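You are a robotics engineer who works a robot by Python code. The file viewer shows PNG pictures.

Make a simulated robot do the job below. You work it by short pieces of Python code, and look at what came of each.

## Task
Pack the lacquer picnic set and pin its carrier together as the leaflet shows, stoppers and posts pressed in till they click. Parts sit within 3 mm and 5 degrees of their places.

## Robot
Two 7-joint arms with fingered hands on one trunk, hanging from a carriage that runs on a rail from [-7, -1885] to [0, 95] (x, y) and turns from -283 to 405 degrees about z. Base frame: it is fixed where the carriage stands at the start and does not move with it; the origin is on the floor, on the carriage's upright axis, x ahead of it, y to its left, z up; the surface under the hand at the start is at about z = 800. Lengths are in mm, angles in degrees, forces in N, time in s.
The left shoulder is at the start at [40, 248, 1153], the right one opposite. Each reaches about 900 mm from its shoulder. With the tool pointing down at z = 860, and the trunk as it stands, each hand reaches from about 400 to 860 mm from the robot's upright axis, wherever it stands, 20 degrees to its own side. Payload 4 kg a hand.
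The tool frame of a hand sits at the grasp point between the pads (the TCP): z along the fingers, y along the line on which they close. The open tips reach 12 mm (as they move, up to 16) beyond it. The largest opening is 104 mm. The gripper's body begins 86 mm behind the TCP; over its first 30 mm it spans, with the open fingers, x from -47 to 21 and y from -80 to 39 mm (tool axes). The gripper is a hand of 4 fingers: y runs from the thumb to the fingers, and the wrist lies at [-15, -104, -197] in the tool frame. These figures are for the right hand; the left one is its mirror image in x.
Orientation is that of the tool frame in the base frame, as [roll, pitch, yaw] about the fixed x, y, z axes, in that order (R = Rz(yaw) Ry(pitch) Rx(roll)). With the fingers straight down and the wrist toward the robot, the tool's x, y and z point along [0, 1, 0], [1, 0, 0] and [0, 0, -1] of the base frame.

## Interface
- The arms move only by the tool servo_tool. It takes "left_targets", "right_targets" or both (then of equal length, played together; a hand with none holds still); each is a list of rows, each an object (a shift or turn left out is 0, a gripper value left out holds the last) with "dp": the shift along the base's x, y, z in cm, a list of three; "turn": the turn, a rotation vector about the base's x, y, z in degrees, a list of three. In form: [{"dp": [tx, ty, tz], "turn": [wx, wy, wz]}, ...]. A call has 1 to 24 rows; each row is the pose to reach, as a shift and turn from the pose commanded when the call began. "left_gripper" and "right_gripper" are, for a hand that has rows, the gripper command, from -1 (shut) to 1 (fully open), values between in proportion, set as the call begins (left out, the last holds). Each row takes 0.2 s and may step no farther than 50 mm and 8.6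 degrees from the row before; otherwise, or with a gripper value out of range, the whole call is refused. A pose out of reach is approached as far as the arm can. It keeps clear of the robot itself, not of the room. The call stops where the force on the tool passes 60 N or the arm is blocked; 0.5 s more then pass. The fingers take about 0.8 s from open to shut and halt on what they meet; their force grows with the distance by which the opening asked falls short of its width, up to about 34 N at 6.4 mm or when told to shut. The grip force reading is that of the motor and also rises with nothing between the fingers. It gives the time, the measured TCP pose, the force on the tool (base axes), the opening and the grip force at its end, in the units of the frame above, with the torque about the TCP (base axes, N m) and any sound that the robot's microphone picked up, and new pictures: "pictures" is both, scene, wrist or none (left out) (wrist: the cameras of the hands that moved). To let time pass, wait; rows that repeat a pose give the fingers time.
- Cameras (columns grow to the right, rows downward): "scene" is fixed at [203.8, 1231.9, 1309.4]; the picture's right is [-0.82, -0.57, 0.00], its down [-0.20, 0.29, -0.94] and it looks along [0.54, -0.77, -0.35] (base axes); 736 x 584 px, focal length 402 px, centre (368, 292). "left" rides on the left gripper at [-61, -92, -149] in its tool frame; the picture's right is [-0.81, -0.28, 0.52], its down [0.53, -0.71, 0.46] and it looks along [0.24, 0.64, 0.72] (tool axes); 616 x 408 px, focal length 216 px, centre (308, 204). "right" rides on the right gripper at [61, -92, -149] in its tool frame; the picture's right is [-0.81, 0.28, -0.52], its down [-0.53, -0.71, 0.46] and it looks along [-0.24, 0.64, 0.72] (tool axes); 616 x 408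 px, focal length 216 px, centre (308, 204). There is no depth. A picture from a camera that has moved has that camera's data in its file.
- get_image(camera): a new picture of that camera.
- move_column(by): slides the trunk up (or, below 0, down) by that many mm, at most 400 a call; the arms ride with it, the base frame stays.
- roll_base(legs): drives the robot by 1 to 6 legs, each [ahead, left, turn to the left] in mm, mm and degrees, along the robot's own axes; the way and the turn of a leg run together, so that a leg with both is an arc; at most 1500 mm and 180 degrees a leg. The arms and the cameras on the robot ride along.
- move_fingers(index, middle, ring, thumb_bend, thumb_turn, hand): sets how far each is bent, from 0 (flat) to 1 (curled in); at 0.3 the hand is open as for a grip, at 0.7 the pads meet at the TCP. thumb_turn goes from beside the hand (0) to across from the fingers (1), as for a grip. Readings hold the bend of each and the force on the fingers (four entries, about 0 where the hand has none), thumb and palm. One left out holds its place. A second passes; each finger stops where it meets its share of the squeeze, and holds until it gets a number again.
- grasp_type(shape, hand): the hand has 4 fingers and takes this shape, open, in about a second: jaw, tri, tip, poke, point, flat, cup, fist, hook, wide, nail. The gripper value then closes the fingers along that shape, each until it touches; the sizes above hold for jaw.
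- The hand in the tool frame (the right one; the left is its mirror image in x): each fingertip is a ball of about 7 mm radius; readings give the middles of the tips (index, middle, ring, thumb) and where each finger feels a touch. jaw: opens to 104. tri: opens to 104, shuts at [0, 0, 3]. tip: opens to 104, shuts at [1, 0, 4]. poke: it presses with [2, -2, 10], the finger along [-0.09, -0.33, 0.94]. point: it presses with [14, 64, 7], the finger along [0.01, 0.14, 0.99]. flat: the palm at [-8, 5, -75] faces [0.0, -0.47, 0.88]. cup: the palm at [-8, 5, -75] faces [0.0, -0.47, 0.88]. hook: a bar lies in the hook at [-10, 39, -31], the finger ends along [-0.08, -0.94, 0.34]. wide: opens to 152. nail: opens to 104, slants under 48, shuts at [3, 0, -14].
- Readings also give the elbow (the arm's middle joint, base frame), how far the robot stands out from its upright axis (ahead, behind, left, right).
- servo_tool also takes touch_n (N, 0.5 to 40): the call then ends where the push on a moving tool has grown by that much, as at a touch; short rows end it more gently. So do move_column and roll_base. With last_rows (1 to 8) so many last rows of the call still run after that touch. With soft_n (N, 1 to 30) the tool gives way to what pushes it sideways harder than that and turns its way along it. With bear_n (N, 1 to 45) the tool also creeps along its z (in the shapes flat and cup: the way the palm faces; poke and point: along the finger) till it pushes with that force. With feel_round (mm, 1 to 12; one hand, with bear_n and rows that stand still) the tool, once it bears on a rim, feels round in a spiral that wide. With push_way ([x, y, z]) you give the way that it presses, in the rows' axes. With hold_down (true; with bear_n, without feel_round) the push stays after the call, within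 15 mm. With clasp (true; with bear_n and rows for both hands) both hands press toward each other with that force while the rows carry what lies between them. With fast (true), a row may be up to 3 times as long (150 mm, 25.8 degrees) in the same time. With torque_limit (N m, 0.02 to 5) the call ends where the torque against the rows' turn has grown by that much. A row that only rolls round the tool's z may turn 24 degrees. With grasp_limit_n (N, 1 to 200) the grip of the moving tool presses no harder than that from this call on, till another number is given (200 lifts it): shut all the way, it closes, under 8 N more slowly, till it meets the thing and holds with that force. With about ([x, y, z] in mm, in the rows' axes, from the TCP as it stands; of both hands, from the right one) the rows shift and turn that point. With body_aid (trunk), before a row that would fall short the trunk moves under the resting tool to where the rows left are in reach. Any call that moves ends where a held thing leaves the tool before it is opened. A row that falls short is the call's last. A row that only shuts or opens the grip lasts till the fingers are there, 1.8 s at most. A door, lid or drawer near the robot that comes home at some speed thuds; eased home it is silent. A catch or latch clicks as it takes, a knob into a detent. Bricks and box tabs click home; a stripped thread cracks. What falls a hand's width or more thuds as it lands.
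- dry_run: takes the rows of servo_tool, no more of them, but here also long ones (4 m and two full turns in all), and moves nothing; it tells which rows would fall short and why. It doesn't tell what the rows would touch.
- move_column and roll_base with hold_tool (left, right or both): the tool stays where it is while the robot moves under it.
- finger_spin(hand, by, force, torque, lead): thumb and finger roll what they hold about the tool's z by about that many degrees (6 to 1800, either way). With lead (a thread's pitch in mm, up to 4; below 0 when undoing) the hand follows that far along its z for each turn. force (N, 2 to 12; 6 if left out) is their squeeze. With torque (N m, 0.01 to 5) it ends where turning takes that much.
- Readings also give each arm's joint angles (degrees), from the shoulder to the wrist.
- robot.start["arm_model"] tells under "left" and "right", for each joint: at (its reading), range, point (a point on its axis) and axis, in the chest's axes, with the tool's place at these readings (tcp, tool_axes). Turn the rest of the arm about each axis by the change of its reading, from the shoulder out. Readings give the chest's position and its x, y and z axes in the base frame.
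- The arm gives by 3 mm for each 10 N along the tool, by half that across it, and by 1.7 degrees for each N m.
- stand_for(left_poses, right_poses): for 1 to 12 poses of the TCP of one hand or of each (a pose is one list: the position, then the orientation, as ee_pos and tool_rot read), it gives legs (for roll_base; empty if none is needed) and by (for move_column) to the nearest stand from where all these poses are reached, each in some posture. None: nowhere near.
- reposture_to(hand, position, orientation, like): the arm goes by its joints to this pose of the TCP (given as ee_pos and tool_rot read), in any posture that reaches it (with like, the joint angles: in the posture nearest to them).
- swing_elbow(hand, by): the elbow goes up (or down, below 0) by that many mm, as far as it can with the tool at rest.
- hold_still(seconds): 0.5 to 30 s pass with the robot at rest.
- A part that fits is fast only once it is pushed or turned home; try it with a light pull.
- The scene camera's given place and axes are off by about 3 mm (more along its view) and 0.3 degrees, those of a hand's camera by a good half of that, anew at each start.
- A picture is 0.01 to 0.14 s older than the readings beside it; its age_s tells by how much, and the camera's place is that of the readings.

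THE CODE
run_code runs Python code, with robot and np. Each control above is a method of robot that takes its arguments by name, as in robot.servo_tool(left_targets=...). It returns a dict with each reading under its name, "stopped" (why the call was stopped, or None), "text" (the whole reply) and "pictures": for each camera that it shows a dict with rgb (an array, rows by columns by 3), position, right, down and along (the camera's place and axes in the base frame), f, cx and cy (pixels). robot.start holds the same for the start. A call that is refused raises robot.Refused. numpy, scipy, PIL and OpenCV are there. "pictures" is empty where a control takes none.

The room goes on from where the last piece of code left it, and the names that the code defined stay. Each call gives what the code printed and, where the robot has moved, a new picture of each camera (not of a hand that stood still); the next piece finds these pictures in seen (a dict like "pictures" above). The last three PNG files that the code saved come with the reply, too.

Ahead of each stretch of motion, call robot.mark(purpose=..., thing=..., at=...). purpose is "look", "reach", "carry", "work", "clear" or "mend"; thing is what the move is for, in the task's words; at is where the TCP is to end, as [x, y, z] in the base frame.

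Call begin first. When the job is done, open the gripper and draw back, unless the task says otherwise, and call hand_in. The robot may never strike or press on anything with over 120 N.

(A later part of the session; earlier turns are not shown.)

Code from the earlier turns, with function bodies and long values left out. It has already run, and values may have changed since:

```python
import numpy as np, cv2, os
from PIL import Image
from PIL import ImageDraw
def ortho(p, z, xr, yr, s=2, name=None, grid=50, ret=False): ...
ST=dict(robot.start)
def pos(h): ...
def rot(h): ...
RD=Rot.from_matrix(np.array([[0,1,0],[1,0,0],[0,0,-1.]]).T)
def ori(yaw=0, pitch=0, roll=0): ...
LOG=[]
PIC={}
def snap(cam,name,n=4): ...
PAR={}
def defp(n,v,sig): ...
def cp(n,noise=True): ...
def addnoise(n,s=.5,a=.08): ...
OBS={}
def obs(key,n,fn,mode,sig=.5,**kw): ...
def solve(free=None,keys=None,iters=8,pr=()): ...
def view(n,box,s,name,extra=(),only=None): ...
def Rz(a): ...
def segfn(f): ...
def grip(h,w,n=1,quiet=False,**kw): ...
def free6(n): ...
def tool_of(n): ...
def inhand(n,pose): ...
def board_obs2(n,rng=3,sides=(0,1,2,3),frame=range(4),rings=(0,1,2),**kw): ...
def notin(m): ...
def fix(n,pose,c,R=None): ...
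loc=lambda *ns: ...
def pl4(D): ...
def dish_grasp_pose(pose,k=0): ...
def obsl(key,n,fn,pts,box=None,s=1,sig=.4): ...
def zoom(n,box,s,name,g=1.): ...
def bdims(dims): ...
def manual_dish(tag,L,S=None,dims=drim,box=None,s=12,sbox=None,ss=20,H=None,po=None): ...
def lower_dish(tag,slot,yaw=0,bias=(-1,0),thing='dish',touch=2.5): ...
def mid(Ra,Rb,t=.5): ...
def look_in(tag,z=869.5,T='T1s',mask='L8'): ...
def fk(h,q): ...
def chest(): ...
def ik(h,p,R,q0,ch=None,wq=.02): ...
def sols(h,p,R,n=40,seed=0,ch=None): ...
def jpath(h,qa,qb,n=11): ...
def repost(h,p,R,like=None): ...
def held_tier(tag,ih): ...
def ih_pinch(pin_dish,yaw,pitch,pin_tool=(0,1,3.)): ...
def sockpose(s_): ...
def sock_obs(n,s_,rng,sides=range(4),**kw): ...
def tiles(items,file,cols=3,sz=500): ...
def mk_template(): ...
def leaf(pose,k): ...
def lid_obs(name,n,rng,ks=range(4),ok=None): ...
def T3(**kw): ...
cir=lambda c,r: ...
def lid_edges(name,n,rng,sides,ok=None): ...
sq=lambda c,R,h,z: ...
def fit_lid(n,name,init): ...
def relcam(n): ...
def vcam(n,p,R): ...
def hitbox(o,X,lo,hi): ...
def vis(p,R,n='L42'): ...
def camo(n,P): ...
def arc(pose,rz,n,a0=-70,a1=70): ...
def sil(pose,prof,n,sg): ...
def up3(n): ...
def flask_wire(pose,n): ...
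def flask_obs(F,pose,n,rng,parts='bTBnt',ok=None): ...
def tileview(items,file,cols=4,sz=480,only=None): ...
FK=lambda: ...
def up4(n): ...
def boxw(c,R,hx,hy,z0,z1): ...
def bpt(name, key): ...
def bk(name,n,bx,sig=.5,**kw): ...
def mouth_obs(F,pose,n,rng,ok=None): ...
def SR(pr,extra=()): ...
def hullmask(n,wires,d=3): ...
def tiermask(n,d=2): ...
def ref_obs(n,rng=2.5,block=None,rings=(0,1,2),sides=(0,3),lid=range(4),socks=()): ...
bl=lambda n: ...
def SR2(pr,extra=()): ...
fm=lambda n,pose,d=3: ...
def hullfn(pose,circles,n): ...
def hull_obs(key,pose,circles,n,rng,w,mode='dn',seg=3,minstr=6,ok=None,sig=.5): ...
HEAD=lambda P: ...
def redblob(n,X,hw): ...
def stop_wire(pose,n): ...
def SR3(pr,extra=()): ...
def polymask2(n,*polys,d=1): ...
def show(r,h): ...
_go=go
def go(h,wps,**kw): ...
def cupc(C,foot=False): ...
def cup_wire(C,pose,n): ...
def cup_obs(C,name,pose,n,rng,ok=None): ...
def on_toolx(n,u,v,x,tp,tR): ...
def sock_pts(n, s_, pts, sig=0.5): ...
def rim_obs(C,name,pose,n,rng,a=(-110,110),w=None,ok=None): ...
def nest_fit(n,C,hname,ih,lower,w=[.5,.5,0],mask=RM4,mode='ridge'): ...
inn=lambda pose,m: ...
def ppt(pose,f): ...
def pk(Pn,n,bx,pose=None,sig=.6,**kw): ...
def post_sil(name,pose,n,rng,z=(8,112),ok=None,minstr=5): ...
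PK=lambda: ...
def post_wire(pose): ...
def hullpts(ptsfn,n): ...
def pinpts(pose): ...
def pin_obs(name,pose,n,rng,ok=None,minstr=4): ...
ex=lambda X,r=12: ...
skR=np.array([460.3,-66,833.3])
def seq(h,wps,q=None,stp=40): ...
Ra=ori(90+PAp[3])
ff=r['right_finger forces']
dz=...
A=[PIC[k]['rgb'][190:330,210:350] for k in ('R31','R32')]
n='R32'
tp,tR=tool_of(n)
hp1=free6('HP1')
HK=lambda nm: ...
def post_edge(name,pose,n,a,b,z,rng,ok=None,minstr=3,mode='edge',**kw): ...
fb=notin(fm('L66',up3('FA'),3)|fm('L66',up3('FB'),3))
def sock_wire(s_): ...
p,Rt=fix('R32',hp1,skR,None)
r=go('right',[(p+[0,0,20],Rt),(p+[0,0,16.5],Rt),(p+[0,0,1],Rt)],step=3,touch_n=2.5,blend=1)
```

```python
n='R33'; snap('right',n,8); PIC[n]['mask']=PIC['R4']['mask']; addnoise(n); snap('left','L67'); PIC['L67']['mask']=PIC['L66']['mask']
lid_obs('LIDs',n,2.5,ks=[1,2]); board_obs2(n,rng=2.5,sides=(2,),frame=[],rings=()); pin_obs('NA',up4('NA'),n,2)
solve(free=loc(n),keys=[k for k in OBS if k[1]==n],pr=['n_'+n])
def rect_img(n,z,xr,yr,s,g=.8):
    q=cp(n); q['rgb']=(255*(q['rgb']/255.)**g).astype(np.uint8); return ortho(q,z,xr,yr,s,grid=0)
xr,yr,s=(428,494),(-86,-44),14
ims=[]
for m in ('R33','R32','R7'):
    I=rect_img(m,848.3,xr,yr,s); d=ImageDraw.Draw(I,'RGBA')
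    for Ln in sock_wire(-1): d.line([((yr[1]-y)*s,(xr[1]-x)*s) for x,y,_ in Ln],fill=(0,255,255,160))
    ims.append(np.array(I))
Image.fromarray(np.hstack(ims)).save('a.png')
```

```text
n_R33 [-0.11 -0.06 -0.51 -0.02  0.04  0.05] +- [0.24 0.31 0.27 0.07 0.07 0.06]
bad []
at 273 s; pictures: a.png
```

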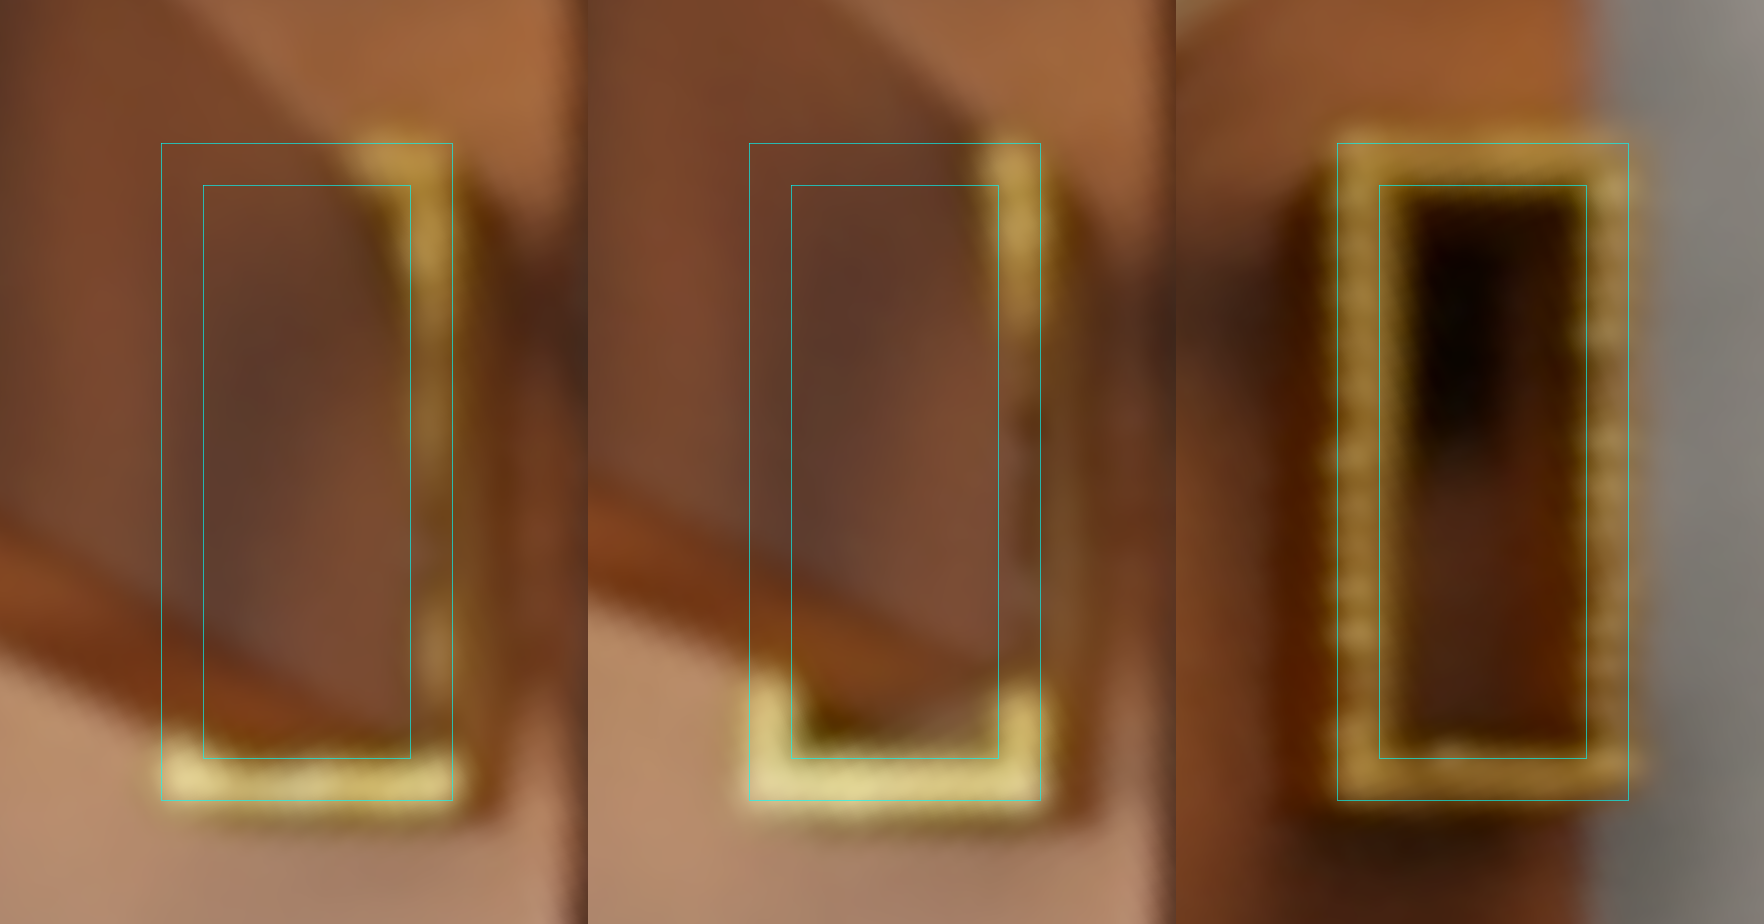

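```python
import inspect
print(pos('right'),pos('left'))
print([k for k in PAR.keys()])
print(ST.keys() if isinstance(ST,dict) else type(ST))
```

```text
[459.7 -62.  966.8] [668.  139.2 945. ]
['c_left', 'c_right', 'c_scene', 'zmat', 'tier', 'T1', 'T2', 'mat', 'n_L1', 'n_L0', 'B', 'bdim', 'frame', 'ring', 'cring', 'sock', 'n_R0', 'tr', 'H1', 'n_L2', 'n_L4', 'rw', 'H1b', 'n_L5', 'H1c', 'n_L6', 'dish', 'gdish', 'DB1', 'DW1', 'DB2', 'G1', 'G2', 'DW2', 'DB1b', 'T1s', 'n_L7', 'n_L8', 'dwall', 'H2', 'n_L11', 'H12', 'n_L12', 'P1', 'n_L14', 'n_L15', 'H16', 'n_L16', 'n_L17', 'H19', 'n_L19', 'n_L18', 'n_L20', 'n_L21', 'H22', 'n_L22', 'P2', 'P3', 'n_L24', 'n_L25', 'H26', 'n_L26', 'H27', 'n_L27', 'H28', 'n_L28', 'n_L29', 'H30', 'T2s', 'n_L30', 'n_L31', 'n_L32', 'n_L33', 'H34', 'n_L34', 'sk', 'n_L36', 'LID', 'n_L9', 'knob', 'n_L37', 'H39', 'lidh', 'n_L39', 'H40', 'n_L40', 'H41', 'n_L41', 'H42', 'n_L42', 'H43', 'n_L43', 'fl', 'F1', 'F2', 'n_L38', 'n_R1', 'n_L44', 'post', 'PA', 'PB', 'bar', 'BAR', 'n_R2', 'LIDs', 'flm', 'BAR0', 'HF1', 'n_R4', 'n_L46', 'n_R6', 'FA', 'n_L49', 'n_R5', 'HF2', 'n_R7', 'n_L50', 'stp', 'SA', 'SB', 'n_R8', 'FB', 'n_L52', 'n_R9', 'n_R11', 'n_L53', 'HS1', 'n_R12', 'n_R13', 'n_L58', 'HS2', 'CR', 'CRd', 'CG', 'CGd', 'CB', 'CBd', 'n_R14', 'n_R16', 'CR2', 'n_R15', 'HC1', 'rimw', 'CRs', 'n_R18', 'n_R19', 'n_R21', 'HC2', 'CRf', 'CRg', 'n_R22', 'HC2b', 'n_R23', 'CGs', 'CRg2', 'n_R24', 'CGf', 'CRg3', 'n_R26', 'HC3', 'CGf2', 'CRg4', 'n_R27', 'HC3b', 'n_R28', 'CBs', 'CGf3', 'CRg5', 'CBi', 'phole', 'n_L63', 'pin', 'NA', 'NB', 'n_R29', 'n_R30', 'n_R32', 'n_L66', 'HP1', 'n_R33']
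dict_keys(['stopped', 'text', 'clock', 'left_ee_pos', 'left_tool_rot', 'left_force', 'left_wrist_torque', 'left_gripper_width', 'left_grip_force', 'left_shape', 'left_bend', 'left_finger forces', 'left_fingertips', 'left_joint angles', 'left_elbow', 'right_ee_pos', 'right_tool_rot', 'right_force', 'right_wrist_torque', 'right_gripper_width', 'right_grip_force', 'right_shape', 'right_bend', 'right_finger forces', 'right_fingertips', 'right_joint angles', 'right_elbow', 'trunk travel left (down, up)', 'robot x, y, heading', 'stands out', 'chest position', 'chest axes', 'pictures', 'arm_model', "left joints allow a turn about the tool's z of", 'left_mean force', 'left_touch', 'right_mean force', 'stopped in row 8 (left hand)', 'stopped in row 6 (left hand)', 'stopped in row 1 (left hand)', 'stopped in row 10 (left hand)', 'stopped in row 11 (left hand)', 'stopped in row 7 (left hand)', 'stopped in row 12 (left hand)', "right joints allow a turn about the tool's z of", 'right_touch', 'stopped in row 8 (right hand)', 'heard', 'stopped in row 7 (right hand)', 'stopped in row 10 (right hand)', 'stopped in row 9 (right hand)', 'stopped in row 5 (right hand)'])
at 273 s; pictures: none, as the robot has not moved
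```

```python
for k in ['post','phole','PA','PB','HP1','bar','BAR','pin','NA','NB','sock','sk','LIDs']:
    print(k,np.round(PAR[k],2))
print(ST['text'])
snap('right','R34'); snap('left','L68'); snap('scene','S53')
from PIL import Image
for n in ['R34','L68','S53']:
    print(n,type(PIC[n]), PIC[n].keys() if isinstance(PIC[n],dict) else '')
    Image.fromarray(np.clip(PIC[n]['rgb'],0,255).astype('uint8')).resize((PIC[n]['rgb'].shape[1]*2,PIC[n]['rgb'].shape[0]*2),Image.BICUBIC).save(n+'.png')
```

```text
post [ 19.6   6.4 122.4  12.5   6.5 156.1 139.5]
phole [5.2 5.5 3. ]
PA [ 588.6 -316.4  813.9    6. ]
PB [ 677.5 -437.2  803.   -18.4]
HP1 [463.  -68.4 855.5  -0.1  -1.6   1.9]
bar [ 21.6 179.7 149.9  13.8   7.4  12. ]
BAR [718.1  33.9 832.1   0.1   0.    3.4]
pin [24.   4.5  9.9]
NA [583.1 -49.9 813.7  54.9]
NB [ 664.1 -177.9  813.3    4.6]
sock [149.2  22.6   8.8  15.7]
sk [149.5  20.4   7.4   3.   15. ]
LIDs [460.7 149.5 934.   -0.2  -0.1  -0.2]
clock: 273.4
left_ee_pos: [668.0, 139.2, 945.0]
left_tool_rot: [179.8, 0.2, -12.9]
left_force: [0.2, 0.2, -0.3]
left_wrist_torque: [-0.02, 0.0, -0.02]
left_gripper_width: 36.4
left_grip_force: 0.1
left_shape: tri
left_bend: [0.56, 0.56, 0.95, 0.56, 1.0]
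left_finger forces: [0.0, 0.1, 0.0, 0.1, 0.0, 0.0]
left_fingertips: [[-8.9, 25.0, 4.4], [8.6, 24.9, 4.3], [24.3, -7.2, -55.1], [0.4, -26.3, 3.1]]
left_joint angles: [77.3, 10.1, -41.6, 31.3, 81.3, -99.6, -84.9]
left_elbow: [360.3, 285.0, 1099.2]
right_ee_pos: [459.7, -62.0, 966.8]
right_tool_rot: [179.9, -1.4, 178.4]
right_force: [0.1, 0.2, 0.9]
right_wrist_torque: [-0.01, 0.03, 0.0]
right_gripper_width: 5.3
right_grip_force: 13.7
right_shape: tri
right_bend: [0.69, 0.69, 1.0, 0.64, 1.0]
right_finger forces: [10.5, 5.5, 0.0, 0.1, 15.9, 0.1]
right_fingertips: [[8.7, 6.1, 4.2], [-8.6, 7.9, 4.3], [-26.0, -4.5, -65.6], [-0.3, -16.0, 2.7]]
right_touch: [[9.3, 2.0, 4.1], [-9.2, 3.3, 4.1], -, [0.6, -11.0, 3.0]]
right_joint angles: [59.6, 38.2, -51.4, 108.7, 90.7, -81.7, -26.6]
right_elbow: [281.7, -428.8, 1032.0]
right joints allow a turn about the tool's z of: [210.0, -150.0]
trunk travel left (down, up): [-272.0, 491.0]
robot x, y, heading: [2.9, -0.3, -0.0]
stands out: [759.0, 94.0, 361.0, 510.0]
chest position: [-0.3, -0.2, 1149.5]
chest axes: [[1.0, 0.0, 0.0001], [0.0, 1.0, 0.0], [-0.0001, 0.0, 1.0]]
stopped in row 5 (right hand): the force on the tool changed by as much as was asked; the commanded pose now lies on the row's line, as far along as the tool got
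R34 <class 'dict'> dict_keys(['position', 'right', 'down', 'along', 'f', 'cx', 'cy', 'age_s', 'rgb', 'cam', 'tp', 'tR', 'tips'])
L68 <class 'dict'> dict_keys(['position', 'right', 'down', 'along', 'f', 'cx', 'cy', 'age_s', 'rgb', 'cam', 'tp', 'tR', 'tips'])
S53 <class 'dict'> dict_keys(['position', 'right', 'down', 'along', 'f', 'cx', 'cy', 'age_s', 'rgb', 'cam'])
at 273 s; pictures: R34.png, L68.png, S53.png
```

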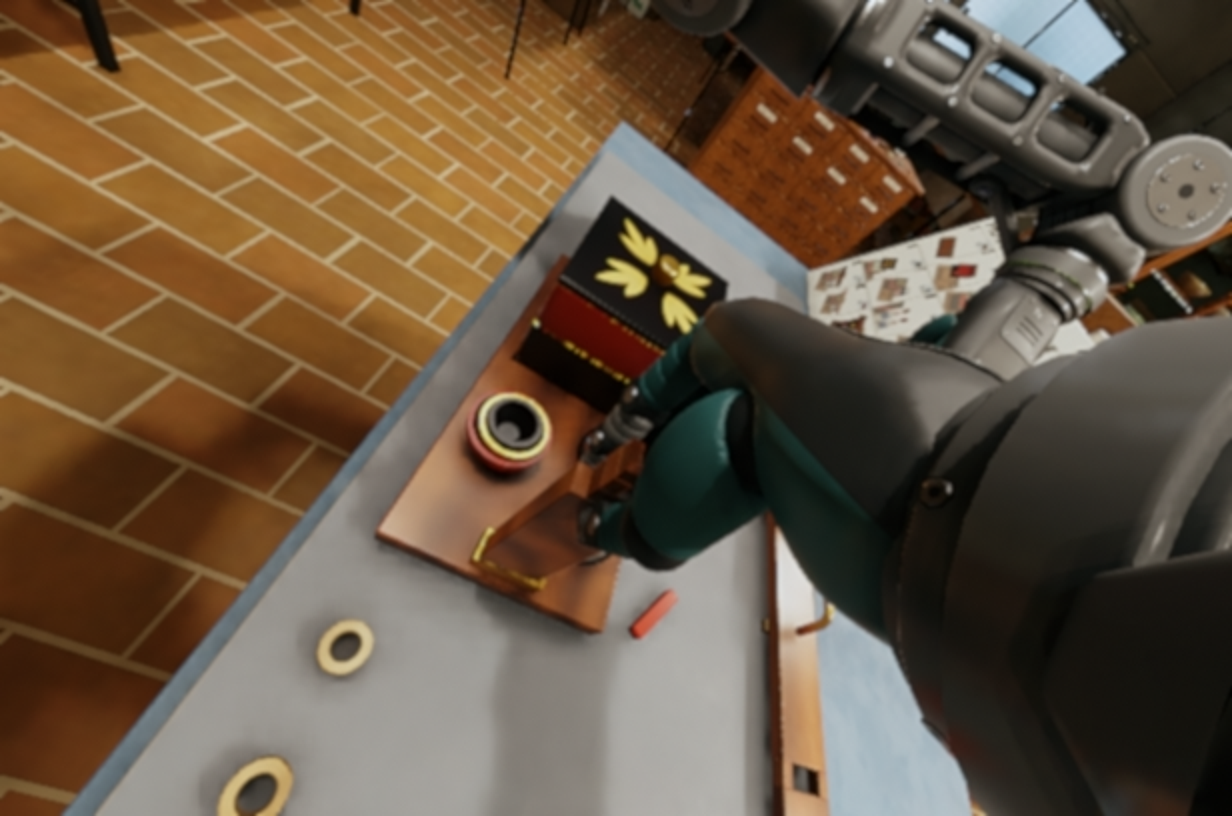

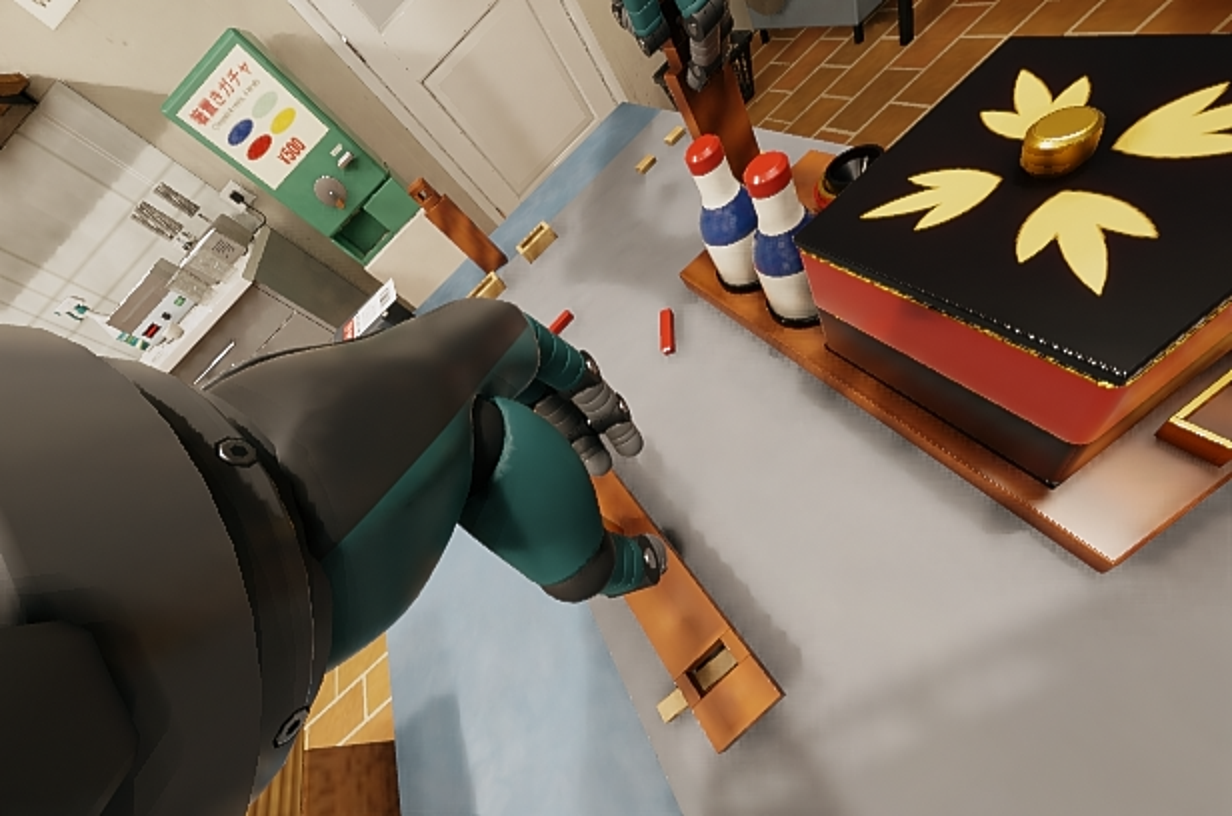

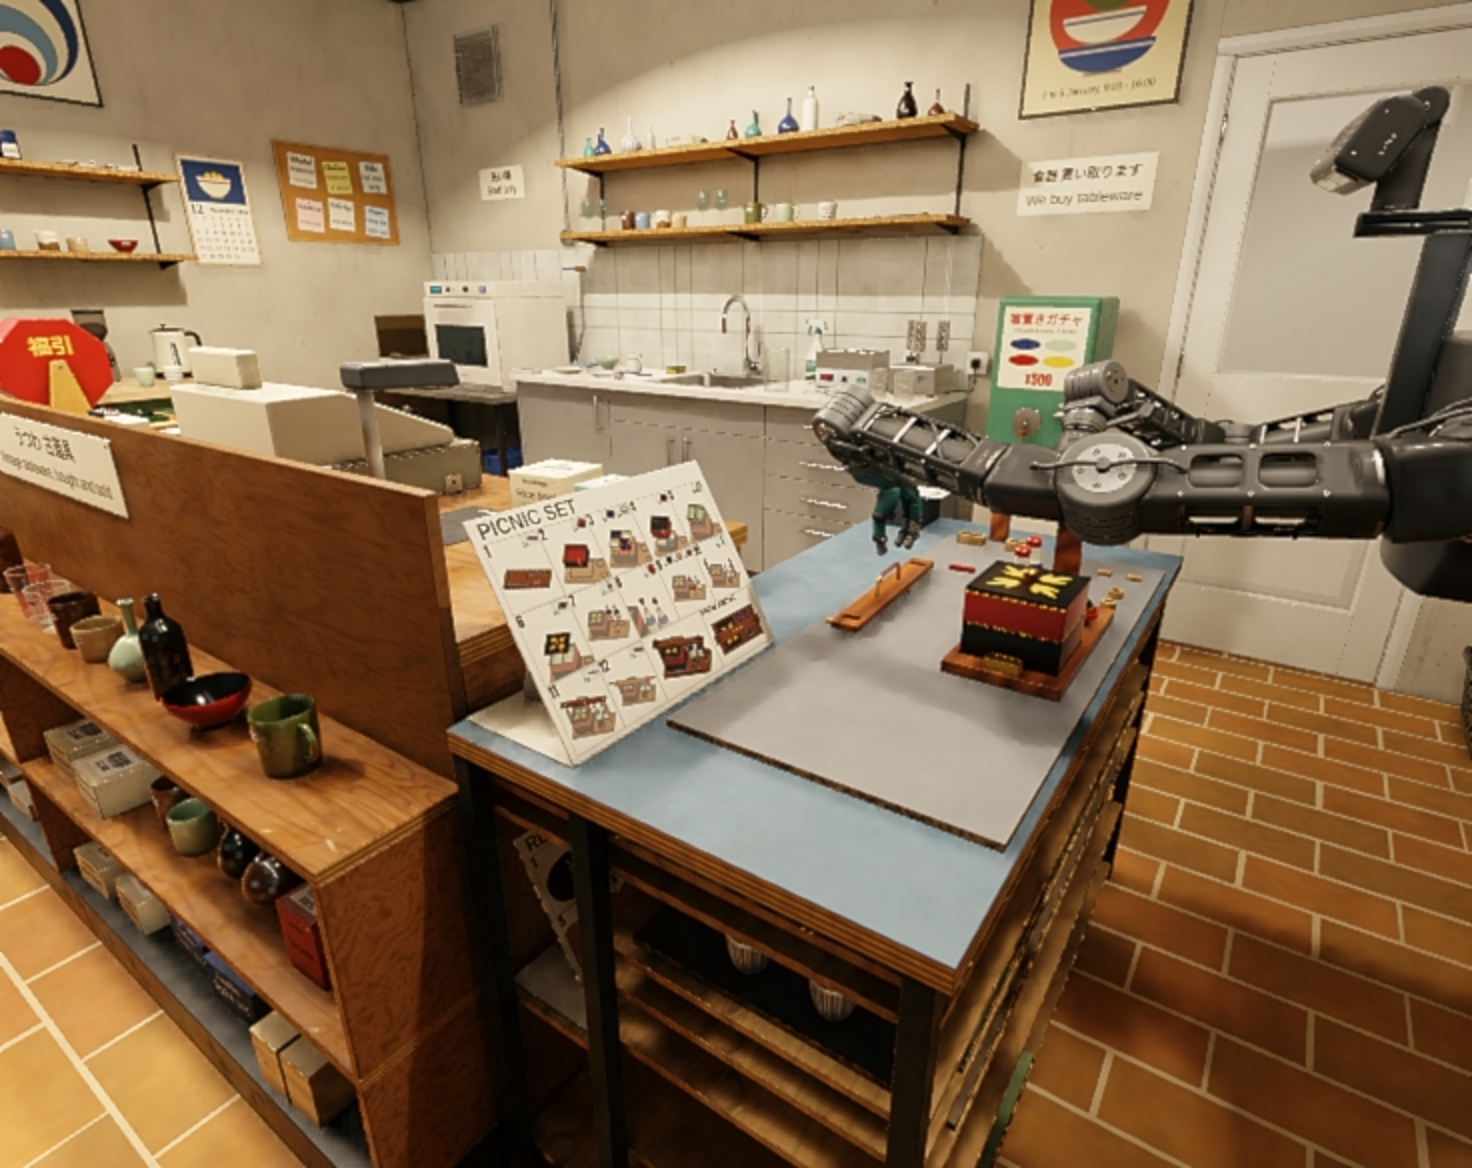

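```python
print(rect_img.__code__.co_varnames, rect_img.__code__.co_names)
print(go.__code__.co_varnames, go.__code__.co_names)
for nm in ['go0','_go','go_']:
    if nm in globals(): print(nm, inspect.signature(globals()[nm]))
zoom('R34',(225,250,295,305),14,'z1.png',0.8)
im=rect_img('R34',848.3,(425,495),(-95,-40),14)
print(type(im))
try:
    im.save('z2.png')
except Exception as e:
    Image.fromarray(im).save('z2.png')
print(p,Rt, rot('right'))
```

```text
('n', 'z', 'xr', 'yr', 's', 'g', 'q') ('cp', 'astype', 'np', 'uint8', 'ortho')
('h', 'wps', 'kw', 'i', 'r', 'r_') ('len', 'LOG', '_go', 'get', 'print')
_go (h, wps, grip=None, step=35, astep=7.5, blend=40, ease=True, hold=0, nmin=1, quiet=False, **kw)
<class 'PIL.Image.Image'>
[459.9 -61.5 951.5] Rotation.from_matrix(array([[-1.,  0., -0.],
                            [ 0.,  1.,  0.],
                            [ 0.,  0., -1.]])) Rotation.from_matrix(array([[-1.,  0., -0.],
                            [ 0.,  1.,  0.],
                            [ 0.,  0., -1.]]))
at 273 s; pictures: z1.png, z2.png
```

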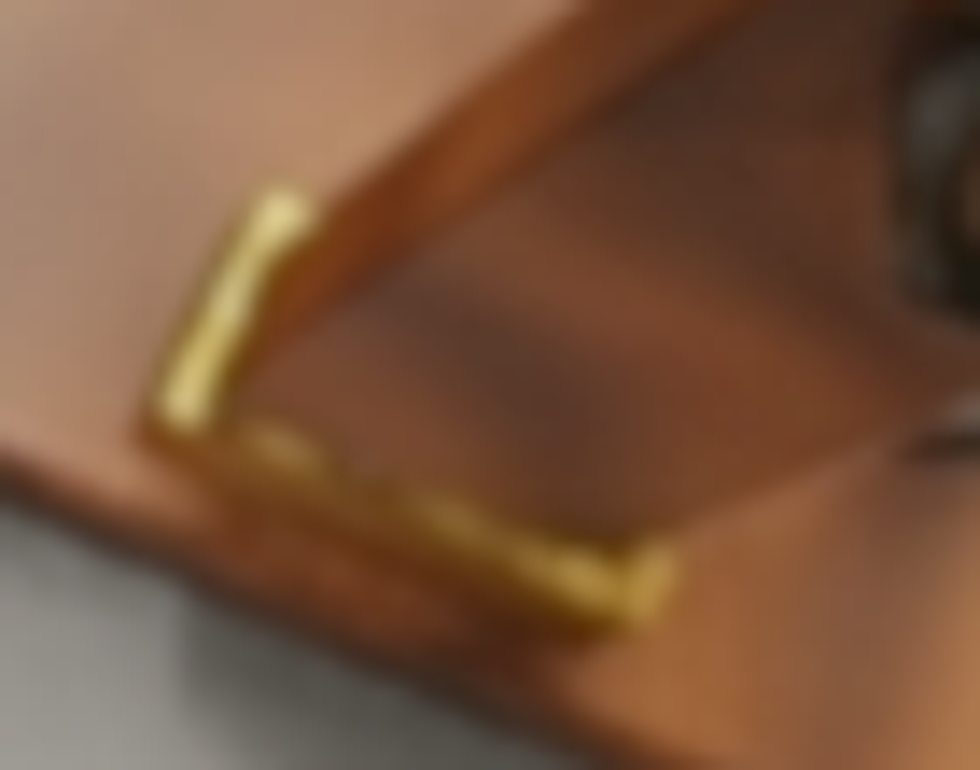

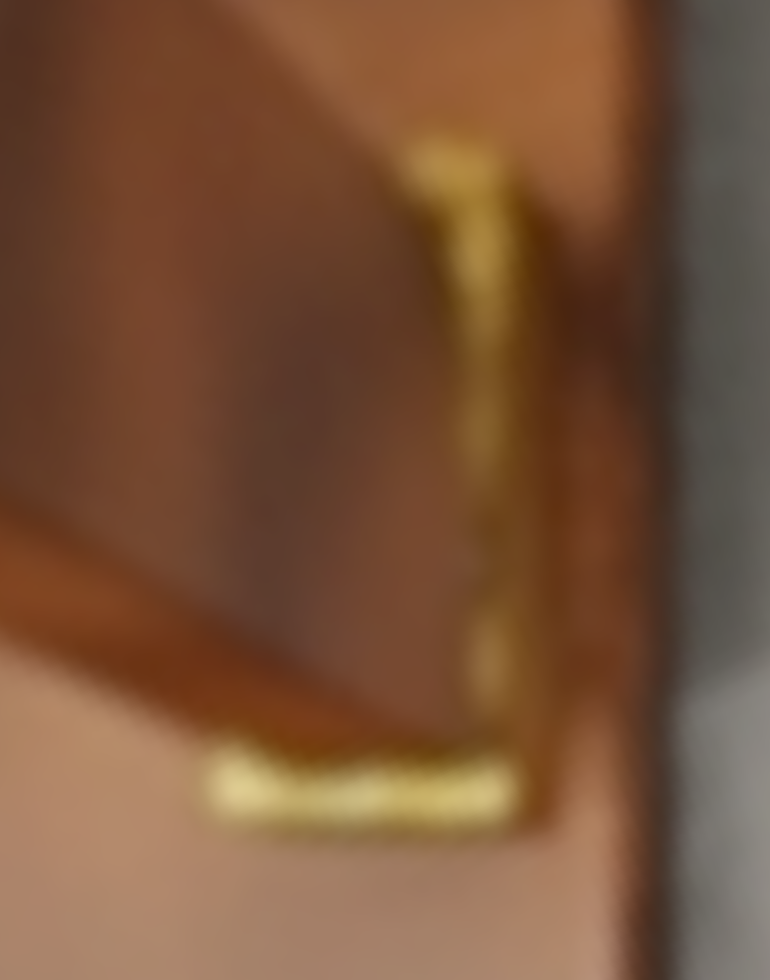

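```python
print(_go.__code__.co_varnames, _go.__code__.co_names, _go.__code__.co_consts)
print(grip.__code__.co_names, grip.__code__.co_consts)
print(LOG[-1] if not isinstance(LOG[-1],dict) else {k:v for k,v in LOG[-1].items() if k in ('clock','right_ee_pos','right_force','stopped')})
print(ori(90,0,0).as_matrix().round(3)); print(ori(90,0,-12).as_matrix().round(3))
print((Rt*RD.inv()).as_euler('xyz',degrees=True))
print(Rz(10))
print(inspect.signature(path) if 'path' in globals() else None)
```

```text
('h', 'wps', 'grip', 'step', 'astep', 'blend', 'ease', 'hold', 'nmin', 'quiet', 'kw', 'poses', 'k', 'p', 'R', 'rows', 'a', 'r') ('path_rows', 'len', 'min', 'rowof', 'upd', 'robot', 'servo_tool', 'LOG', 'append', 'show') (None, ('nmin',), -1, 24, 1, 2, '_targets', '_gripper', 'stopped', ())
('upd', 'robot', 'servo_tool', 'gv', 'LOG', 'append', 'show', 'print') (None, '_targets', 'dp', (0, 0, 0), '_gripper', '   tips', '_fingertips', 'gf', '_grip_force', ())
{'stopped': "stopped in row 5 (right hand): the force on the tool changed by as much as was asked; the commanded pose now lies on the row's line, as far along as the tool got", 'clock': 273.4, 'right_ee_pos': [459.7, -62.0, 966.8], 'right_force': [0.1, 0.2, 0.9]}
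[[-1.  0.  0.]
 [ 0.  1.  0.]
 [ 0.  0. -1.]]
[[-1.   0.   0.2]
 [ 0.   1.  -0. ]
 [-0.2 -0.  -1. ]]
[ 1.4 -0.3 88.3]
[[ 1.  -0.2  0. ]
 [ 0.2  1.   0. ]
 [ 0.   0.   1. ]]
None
at 273 s; pictures: none, as the robot has not moved
```

```python
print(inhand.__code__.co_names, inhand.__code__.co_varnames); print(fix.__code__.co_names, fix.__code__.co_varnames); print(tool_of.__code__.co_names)
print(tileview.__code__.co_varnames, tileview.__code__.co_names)
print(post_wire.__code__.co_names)
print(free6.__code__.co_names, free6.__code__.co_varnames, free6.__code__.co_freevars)
po=free6('HP1')
print(po, type(po))
try:
    print(po())
except Exception as e: print('e',e)
print(tool_of('R32')); print(tool_of('R33')); print(tool_of('R34'))
print(PAR['n_R32'],PAR['n_R33'])
print([ (k) for k in OBS.keys()][-20:] if isinstance(OBS,dict) else len(OBS))
```

```text
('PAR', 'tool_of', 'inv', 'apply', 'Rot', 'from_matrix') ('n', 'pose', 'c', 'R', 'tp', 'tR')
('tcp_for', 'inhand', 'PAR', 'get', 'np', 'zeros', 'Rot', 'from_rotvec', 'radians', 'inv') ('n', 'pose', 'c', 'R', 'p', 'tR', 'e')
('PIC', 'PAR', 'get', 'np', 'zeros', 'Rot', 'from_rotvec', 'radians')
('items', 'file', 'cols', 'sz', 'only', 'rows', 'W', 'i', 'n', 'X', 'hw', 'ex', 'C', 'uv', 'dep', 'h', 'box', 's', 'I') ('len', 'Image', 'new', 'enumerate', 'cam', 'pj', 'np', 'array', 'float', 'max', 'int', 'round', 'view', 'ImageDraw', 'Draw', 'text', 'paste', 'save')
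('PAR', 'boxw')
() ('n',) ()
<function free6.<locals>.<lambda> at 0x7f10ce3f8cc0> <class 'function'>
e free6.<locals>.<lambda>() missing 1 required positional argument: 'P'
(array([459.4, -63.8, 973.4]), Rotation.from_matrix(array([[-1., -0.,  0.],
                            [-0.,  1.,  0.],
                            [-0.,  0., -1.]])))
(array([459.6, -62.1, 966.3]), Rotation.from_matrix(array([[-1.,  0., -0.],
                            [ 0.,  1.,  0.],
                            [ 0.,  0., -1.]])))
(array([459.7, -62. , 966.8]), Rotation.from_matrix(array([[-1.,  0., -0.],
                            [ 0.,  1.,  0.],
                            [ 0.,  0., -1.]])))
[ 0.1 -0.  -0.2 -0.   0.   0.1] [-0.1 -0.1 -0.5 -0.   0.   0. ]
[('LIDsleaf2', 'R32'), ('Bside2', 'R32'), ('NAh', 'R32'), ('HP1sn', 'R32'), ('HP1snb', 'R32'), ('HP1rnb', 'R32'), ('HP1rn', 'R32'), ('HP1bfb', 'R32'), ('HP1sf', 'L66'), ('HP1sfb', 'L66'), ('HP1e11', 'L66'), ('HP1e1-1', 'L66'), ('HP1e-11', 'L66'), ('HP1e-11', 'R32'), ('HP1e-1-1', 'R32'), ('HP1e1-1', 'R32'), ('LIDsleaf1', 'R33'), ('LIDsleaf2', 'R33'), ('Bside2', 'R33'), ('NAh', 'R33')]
at 273 s; pictures: none, as the robot has not moved
```

```python
from scipy.spatial.transform import Rotation as Rot
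hc,hR=inhand('R32',free6('HP1'))
print(hc,hR.as_euler('xyz',degrees=True))
tp,tR=tool_of('R34')
c=tp+tR.apply(hc); R_=tR*hR
print('foot',c,R_.as_euler('xyz',degrees=True))
print(Rot.from_matrix(free6('HP1')(PAR)[1]).as_euler('xyz',degrees=True), Rot.from_matrix(free6('HP1')(PAR)[1]).as_rotvec(degrees=True))
PAR['HP1b']=np.r_[c,R_.as_rotvec(degrees=True)]
print(PAR['HP1b'])
w=post_wire(free6('HP1b'))
print(type(w),len(w))
tileview([('R34',c,40,w+sock_wire(-1)),('R34',c,40,[]),('L68',c+[0,0,90],70,w),('S53',c+[0,0,90],70,w)],'z1.png',2,700)
```

```text
[ -3.4  -4.9 117.9] [179.7   1.5 178.3]
foot [460.1 -66.7 848.8] [-0.2 -0.1  0.1]
[-0.1 -1.5  1.9] [-0.1 -1.5  1.9]
[460.1 -66.7 848.8  -0.2  -0.1   0.1]
<class 'list'> 18
at 273 s; pictures: z1.png
```

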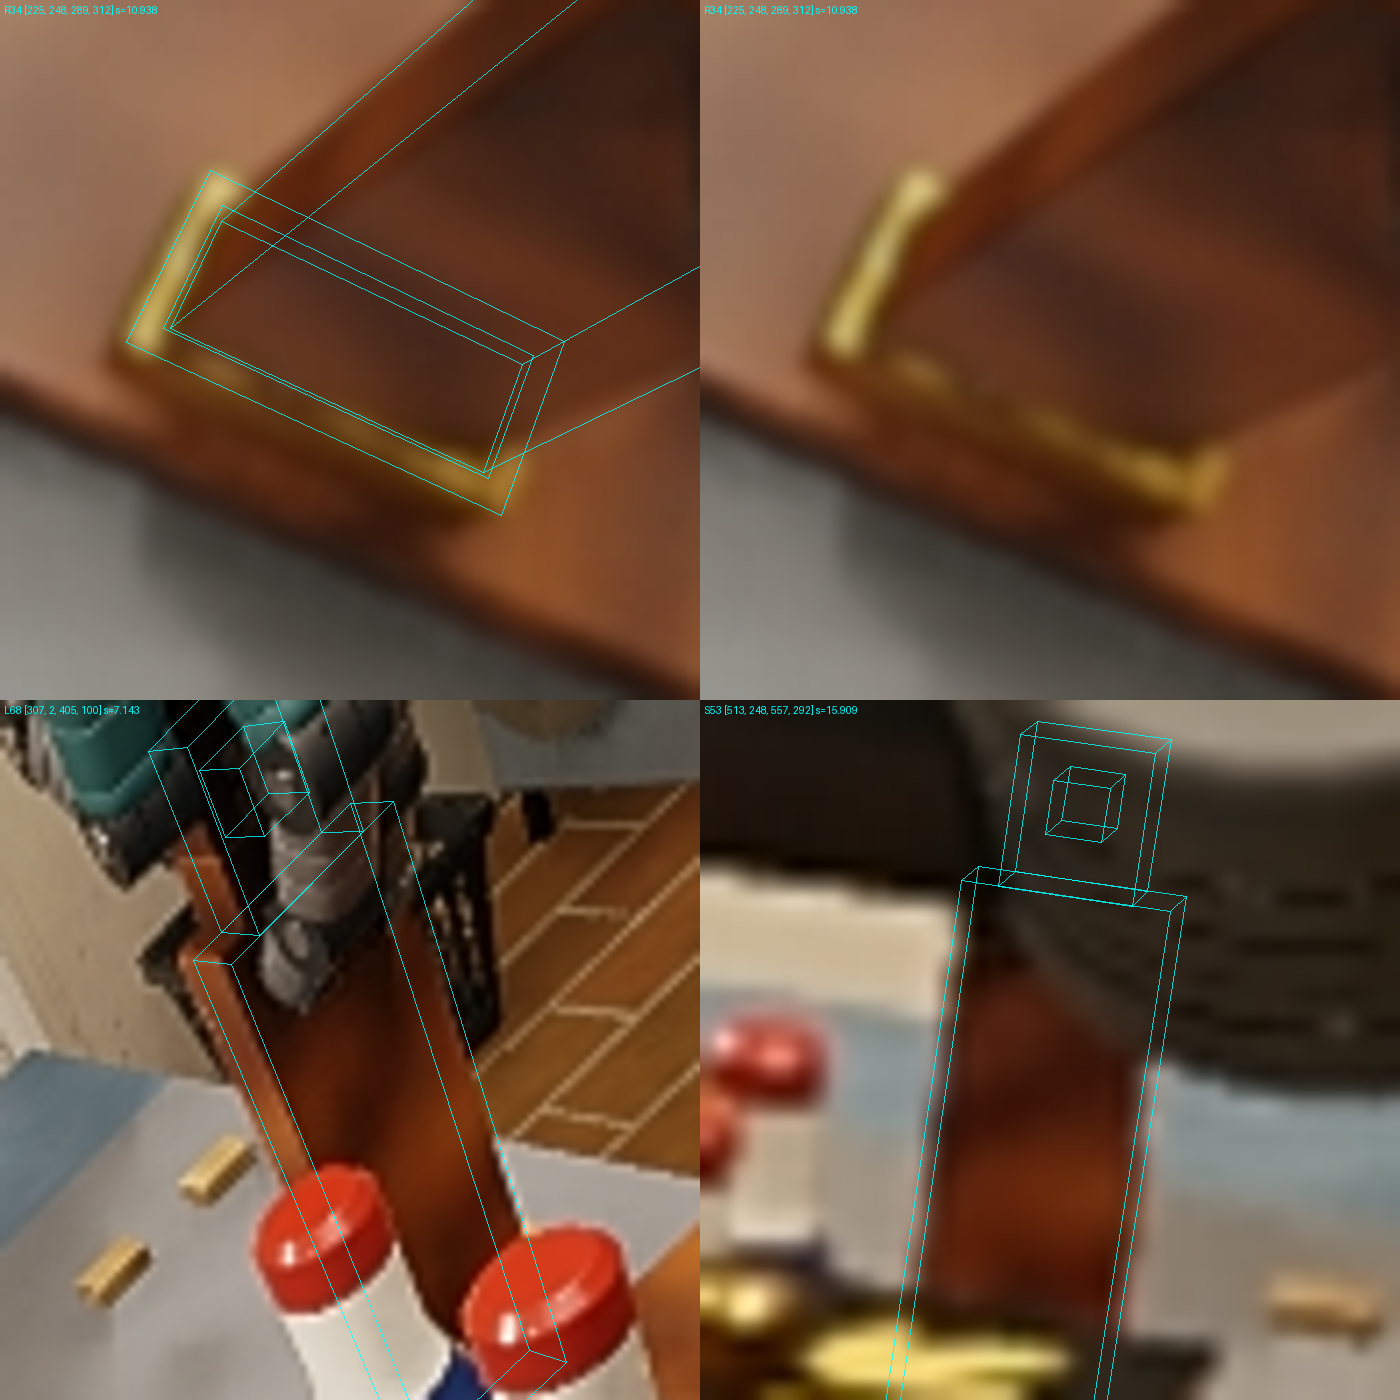

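```python
robot.mark(purpose="mend",thing="right post",at=[460.2,-61.7,951.5])
p0=pos('right').copy(); R0_=rot('right')
R1_=Rot.from_euler('z',-2.3,degrees=True)*R0_
p1=p0+[0.5,0.3,1.0]
r=go('right',[(p1,R1_)],hold=1)
snap('right','R35')
tp,tR=tool_of('R35'); c=tp+tR.apply(hc); R_=tR*hR
print('foot',c,R_.as_euler('xyz',degrees=True))
im=rect_img('R35',848.3,(425,495),(-95,-40),14); im.save('z2.png')
```

```text
right pos [459.8 -62.4 968.4] rot [ 1.8  0.9 85.8] F [0.7, 0.6, -1.9] T [0.03, -0.04, 0.02] w 5.3 ff [10.5, 5.6, 0.0, 0.0, 15.9, 0.0] stop None t 273.8
   > right_touch: [[9.3, 2.5, 3.7], [-9.3, 2.7, 4.0], -, [0.6, -11.2, 3.9]]
foot [459.2 -66.3 850.4] [ 0.3  0.3 -2.5]
at 274 s; pictures: scene, z2.png
```

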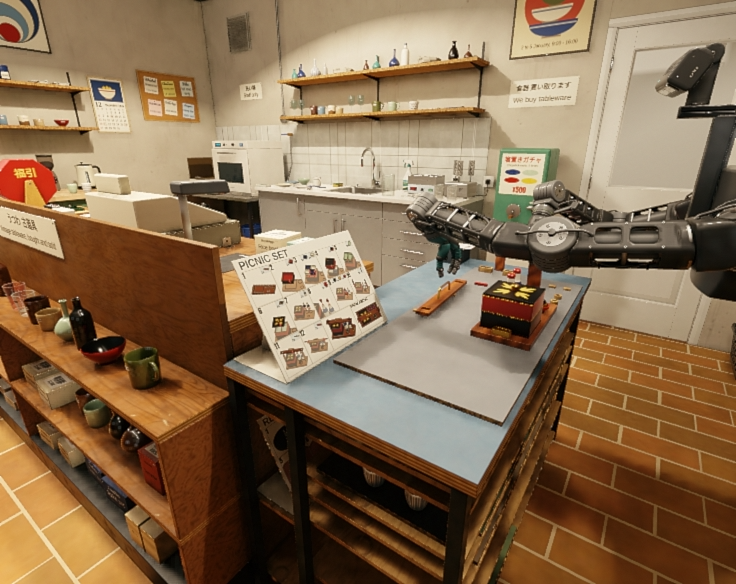

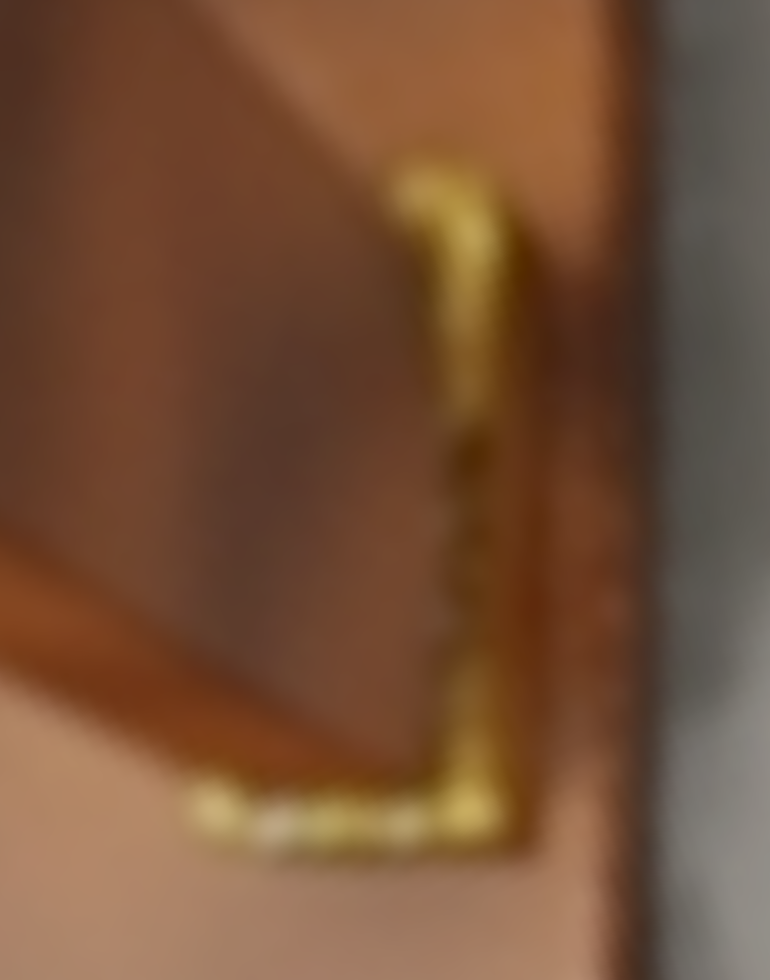

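```python
snap('right','R36')
print(PIC['R35']['tp'],PIC['R36']['tp'],PIC['R35']['position'],PIC['R36']['position'],PIC['R34']['position'])
print(PIC['R35']['along'],PIC['R36']['along'])
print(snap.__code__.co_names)
ims=[rect_img(n,848.3,(425,495),(-95,-40),10) for n in ['R34','R35','R36']]
W=Image.new('RGB',(sum(i.width for i in ims),ims[0].height))
x=0
for i in ims: W.paste(i,(x,0)); x+=i.width
W.save('z2.png')
ims=[rect_img(n,822,(540,630),(-95,-10),6) for n in ['R34','R35','R36']]
W=Image.new('RGB',(sum(i.width for i in ims),ims[0].height))
x=0
for i in ims: W.paste(i,(x,0)); x+=i.width
W.save('z1.png')
```

```text
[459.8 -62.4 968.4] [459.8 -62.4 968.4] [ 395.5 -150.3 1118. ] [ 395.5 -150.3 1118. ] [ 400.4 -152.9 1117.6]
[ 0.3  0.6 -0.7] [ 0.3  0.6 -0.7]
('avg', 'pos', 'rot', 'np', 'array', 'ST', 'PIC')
at 274 s; pictures: z2.png, z1.png
```

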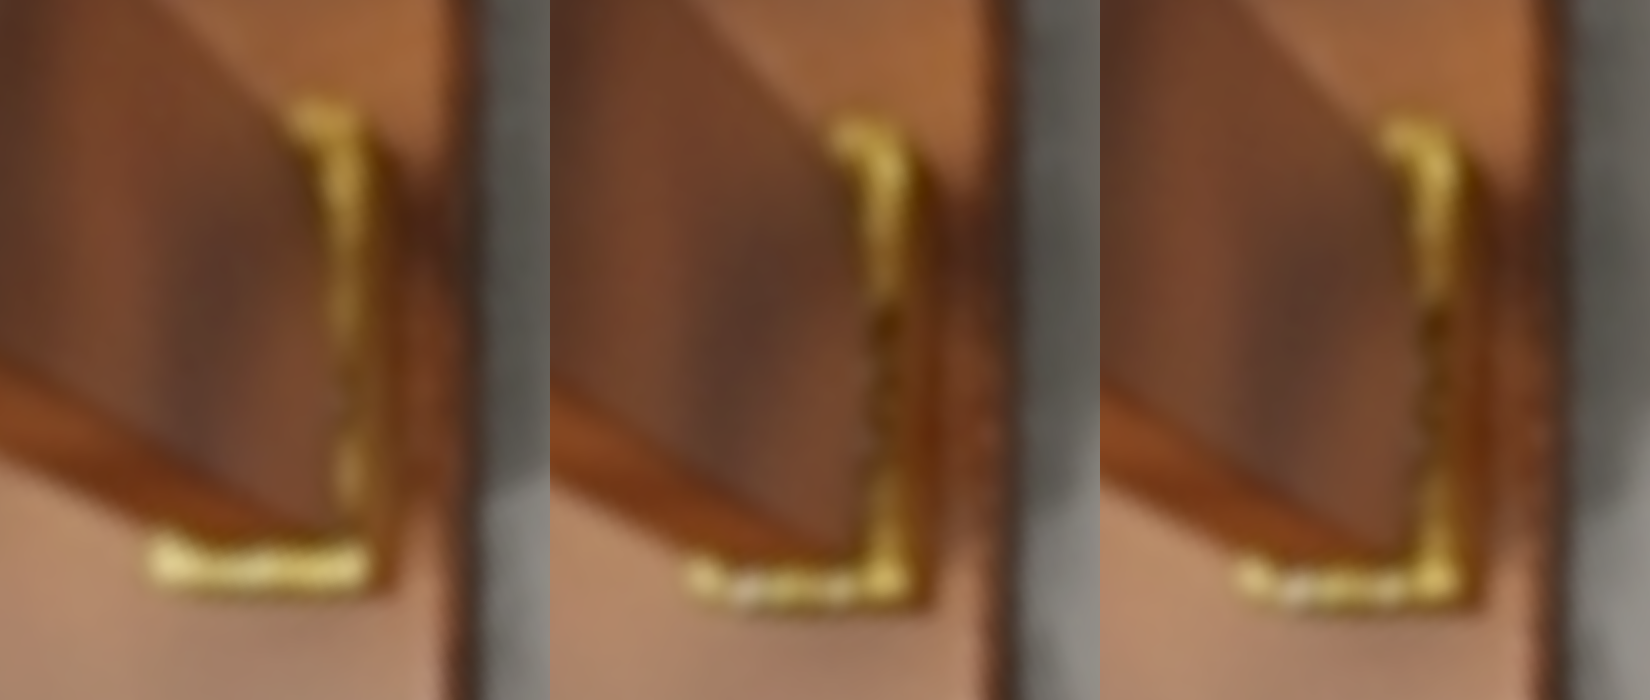

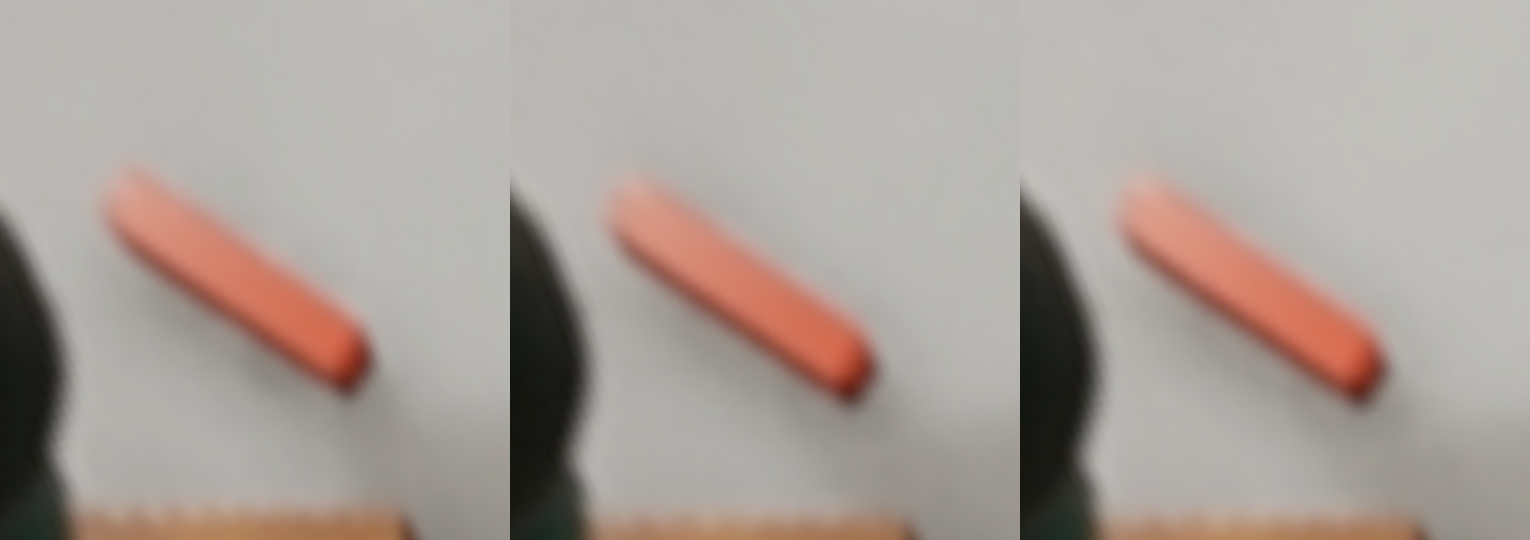

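```python
robot.mark(purpose="carry",thing="right post",at=[460,-62,951.5])
p0=pos('right').copy(); R0_=rot('right')
r=go('right',[(p0+[0,0,-18.5],R0_)],step=4,ease=False,touch_n=3.5)
snap('right','R37')
tp,tR=tool_of('R37'); c=tp+tR.apply(hc); R_=tR*hR
print('foot',c,R_.as_euler('xyz',degrees=True))
im=rect_img('R37',848.3,(425,495),(-95,-40),14); im.save('z2.png')
```

```text
right pos [460.9 -62.4 966.1] rot [ 1.8  0.9 85.8] F [1.0, -0.6, 0.5] T [-0.04, -0.06, -0.04] w 4.5 ff [10.7, 5.1, 0.0, 0.0, 16.2, 0.0] stop stopped in row 2 (right hand): the force on the tool changed by as much as was asked; the commanded pose now lies on the row's line, as far along as the tool got t 274.8
   > right_touch: [[13.2, -0.5, 4.6], [-7.1, 3.3, 3.8], -, [1.8, -11.6, 4.2]]
foot [460.3 -66.3 848.1] [ 0.3  0.3 -2.5]
at 275 s; pictures: scene, z2.png
```

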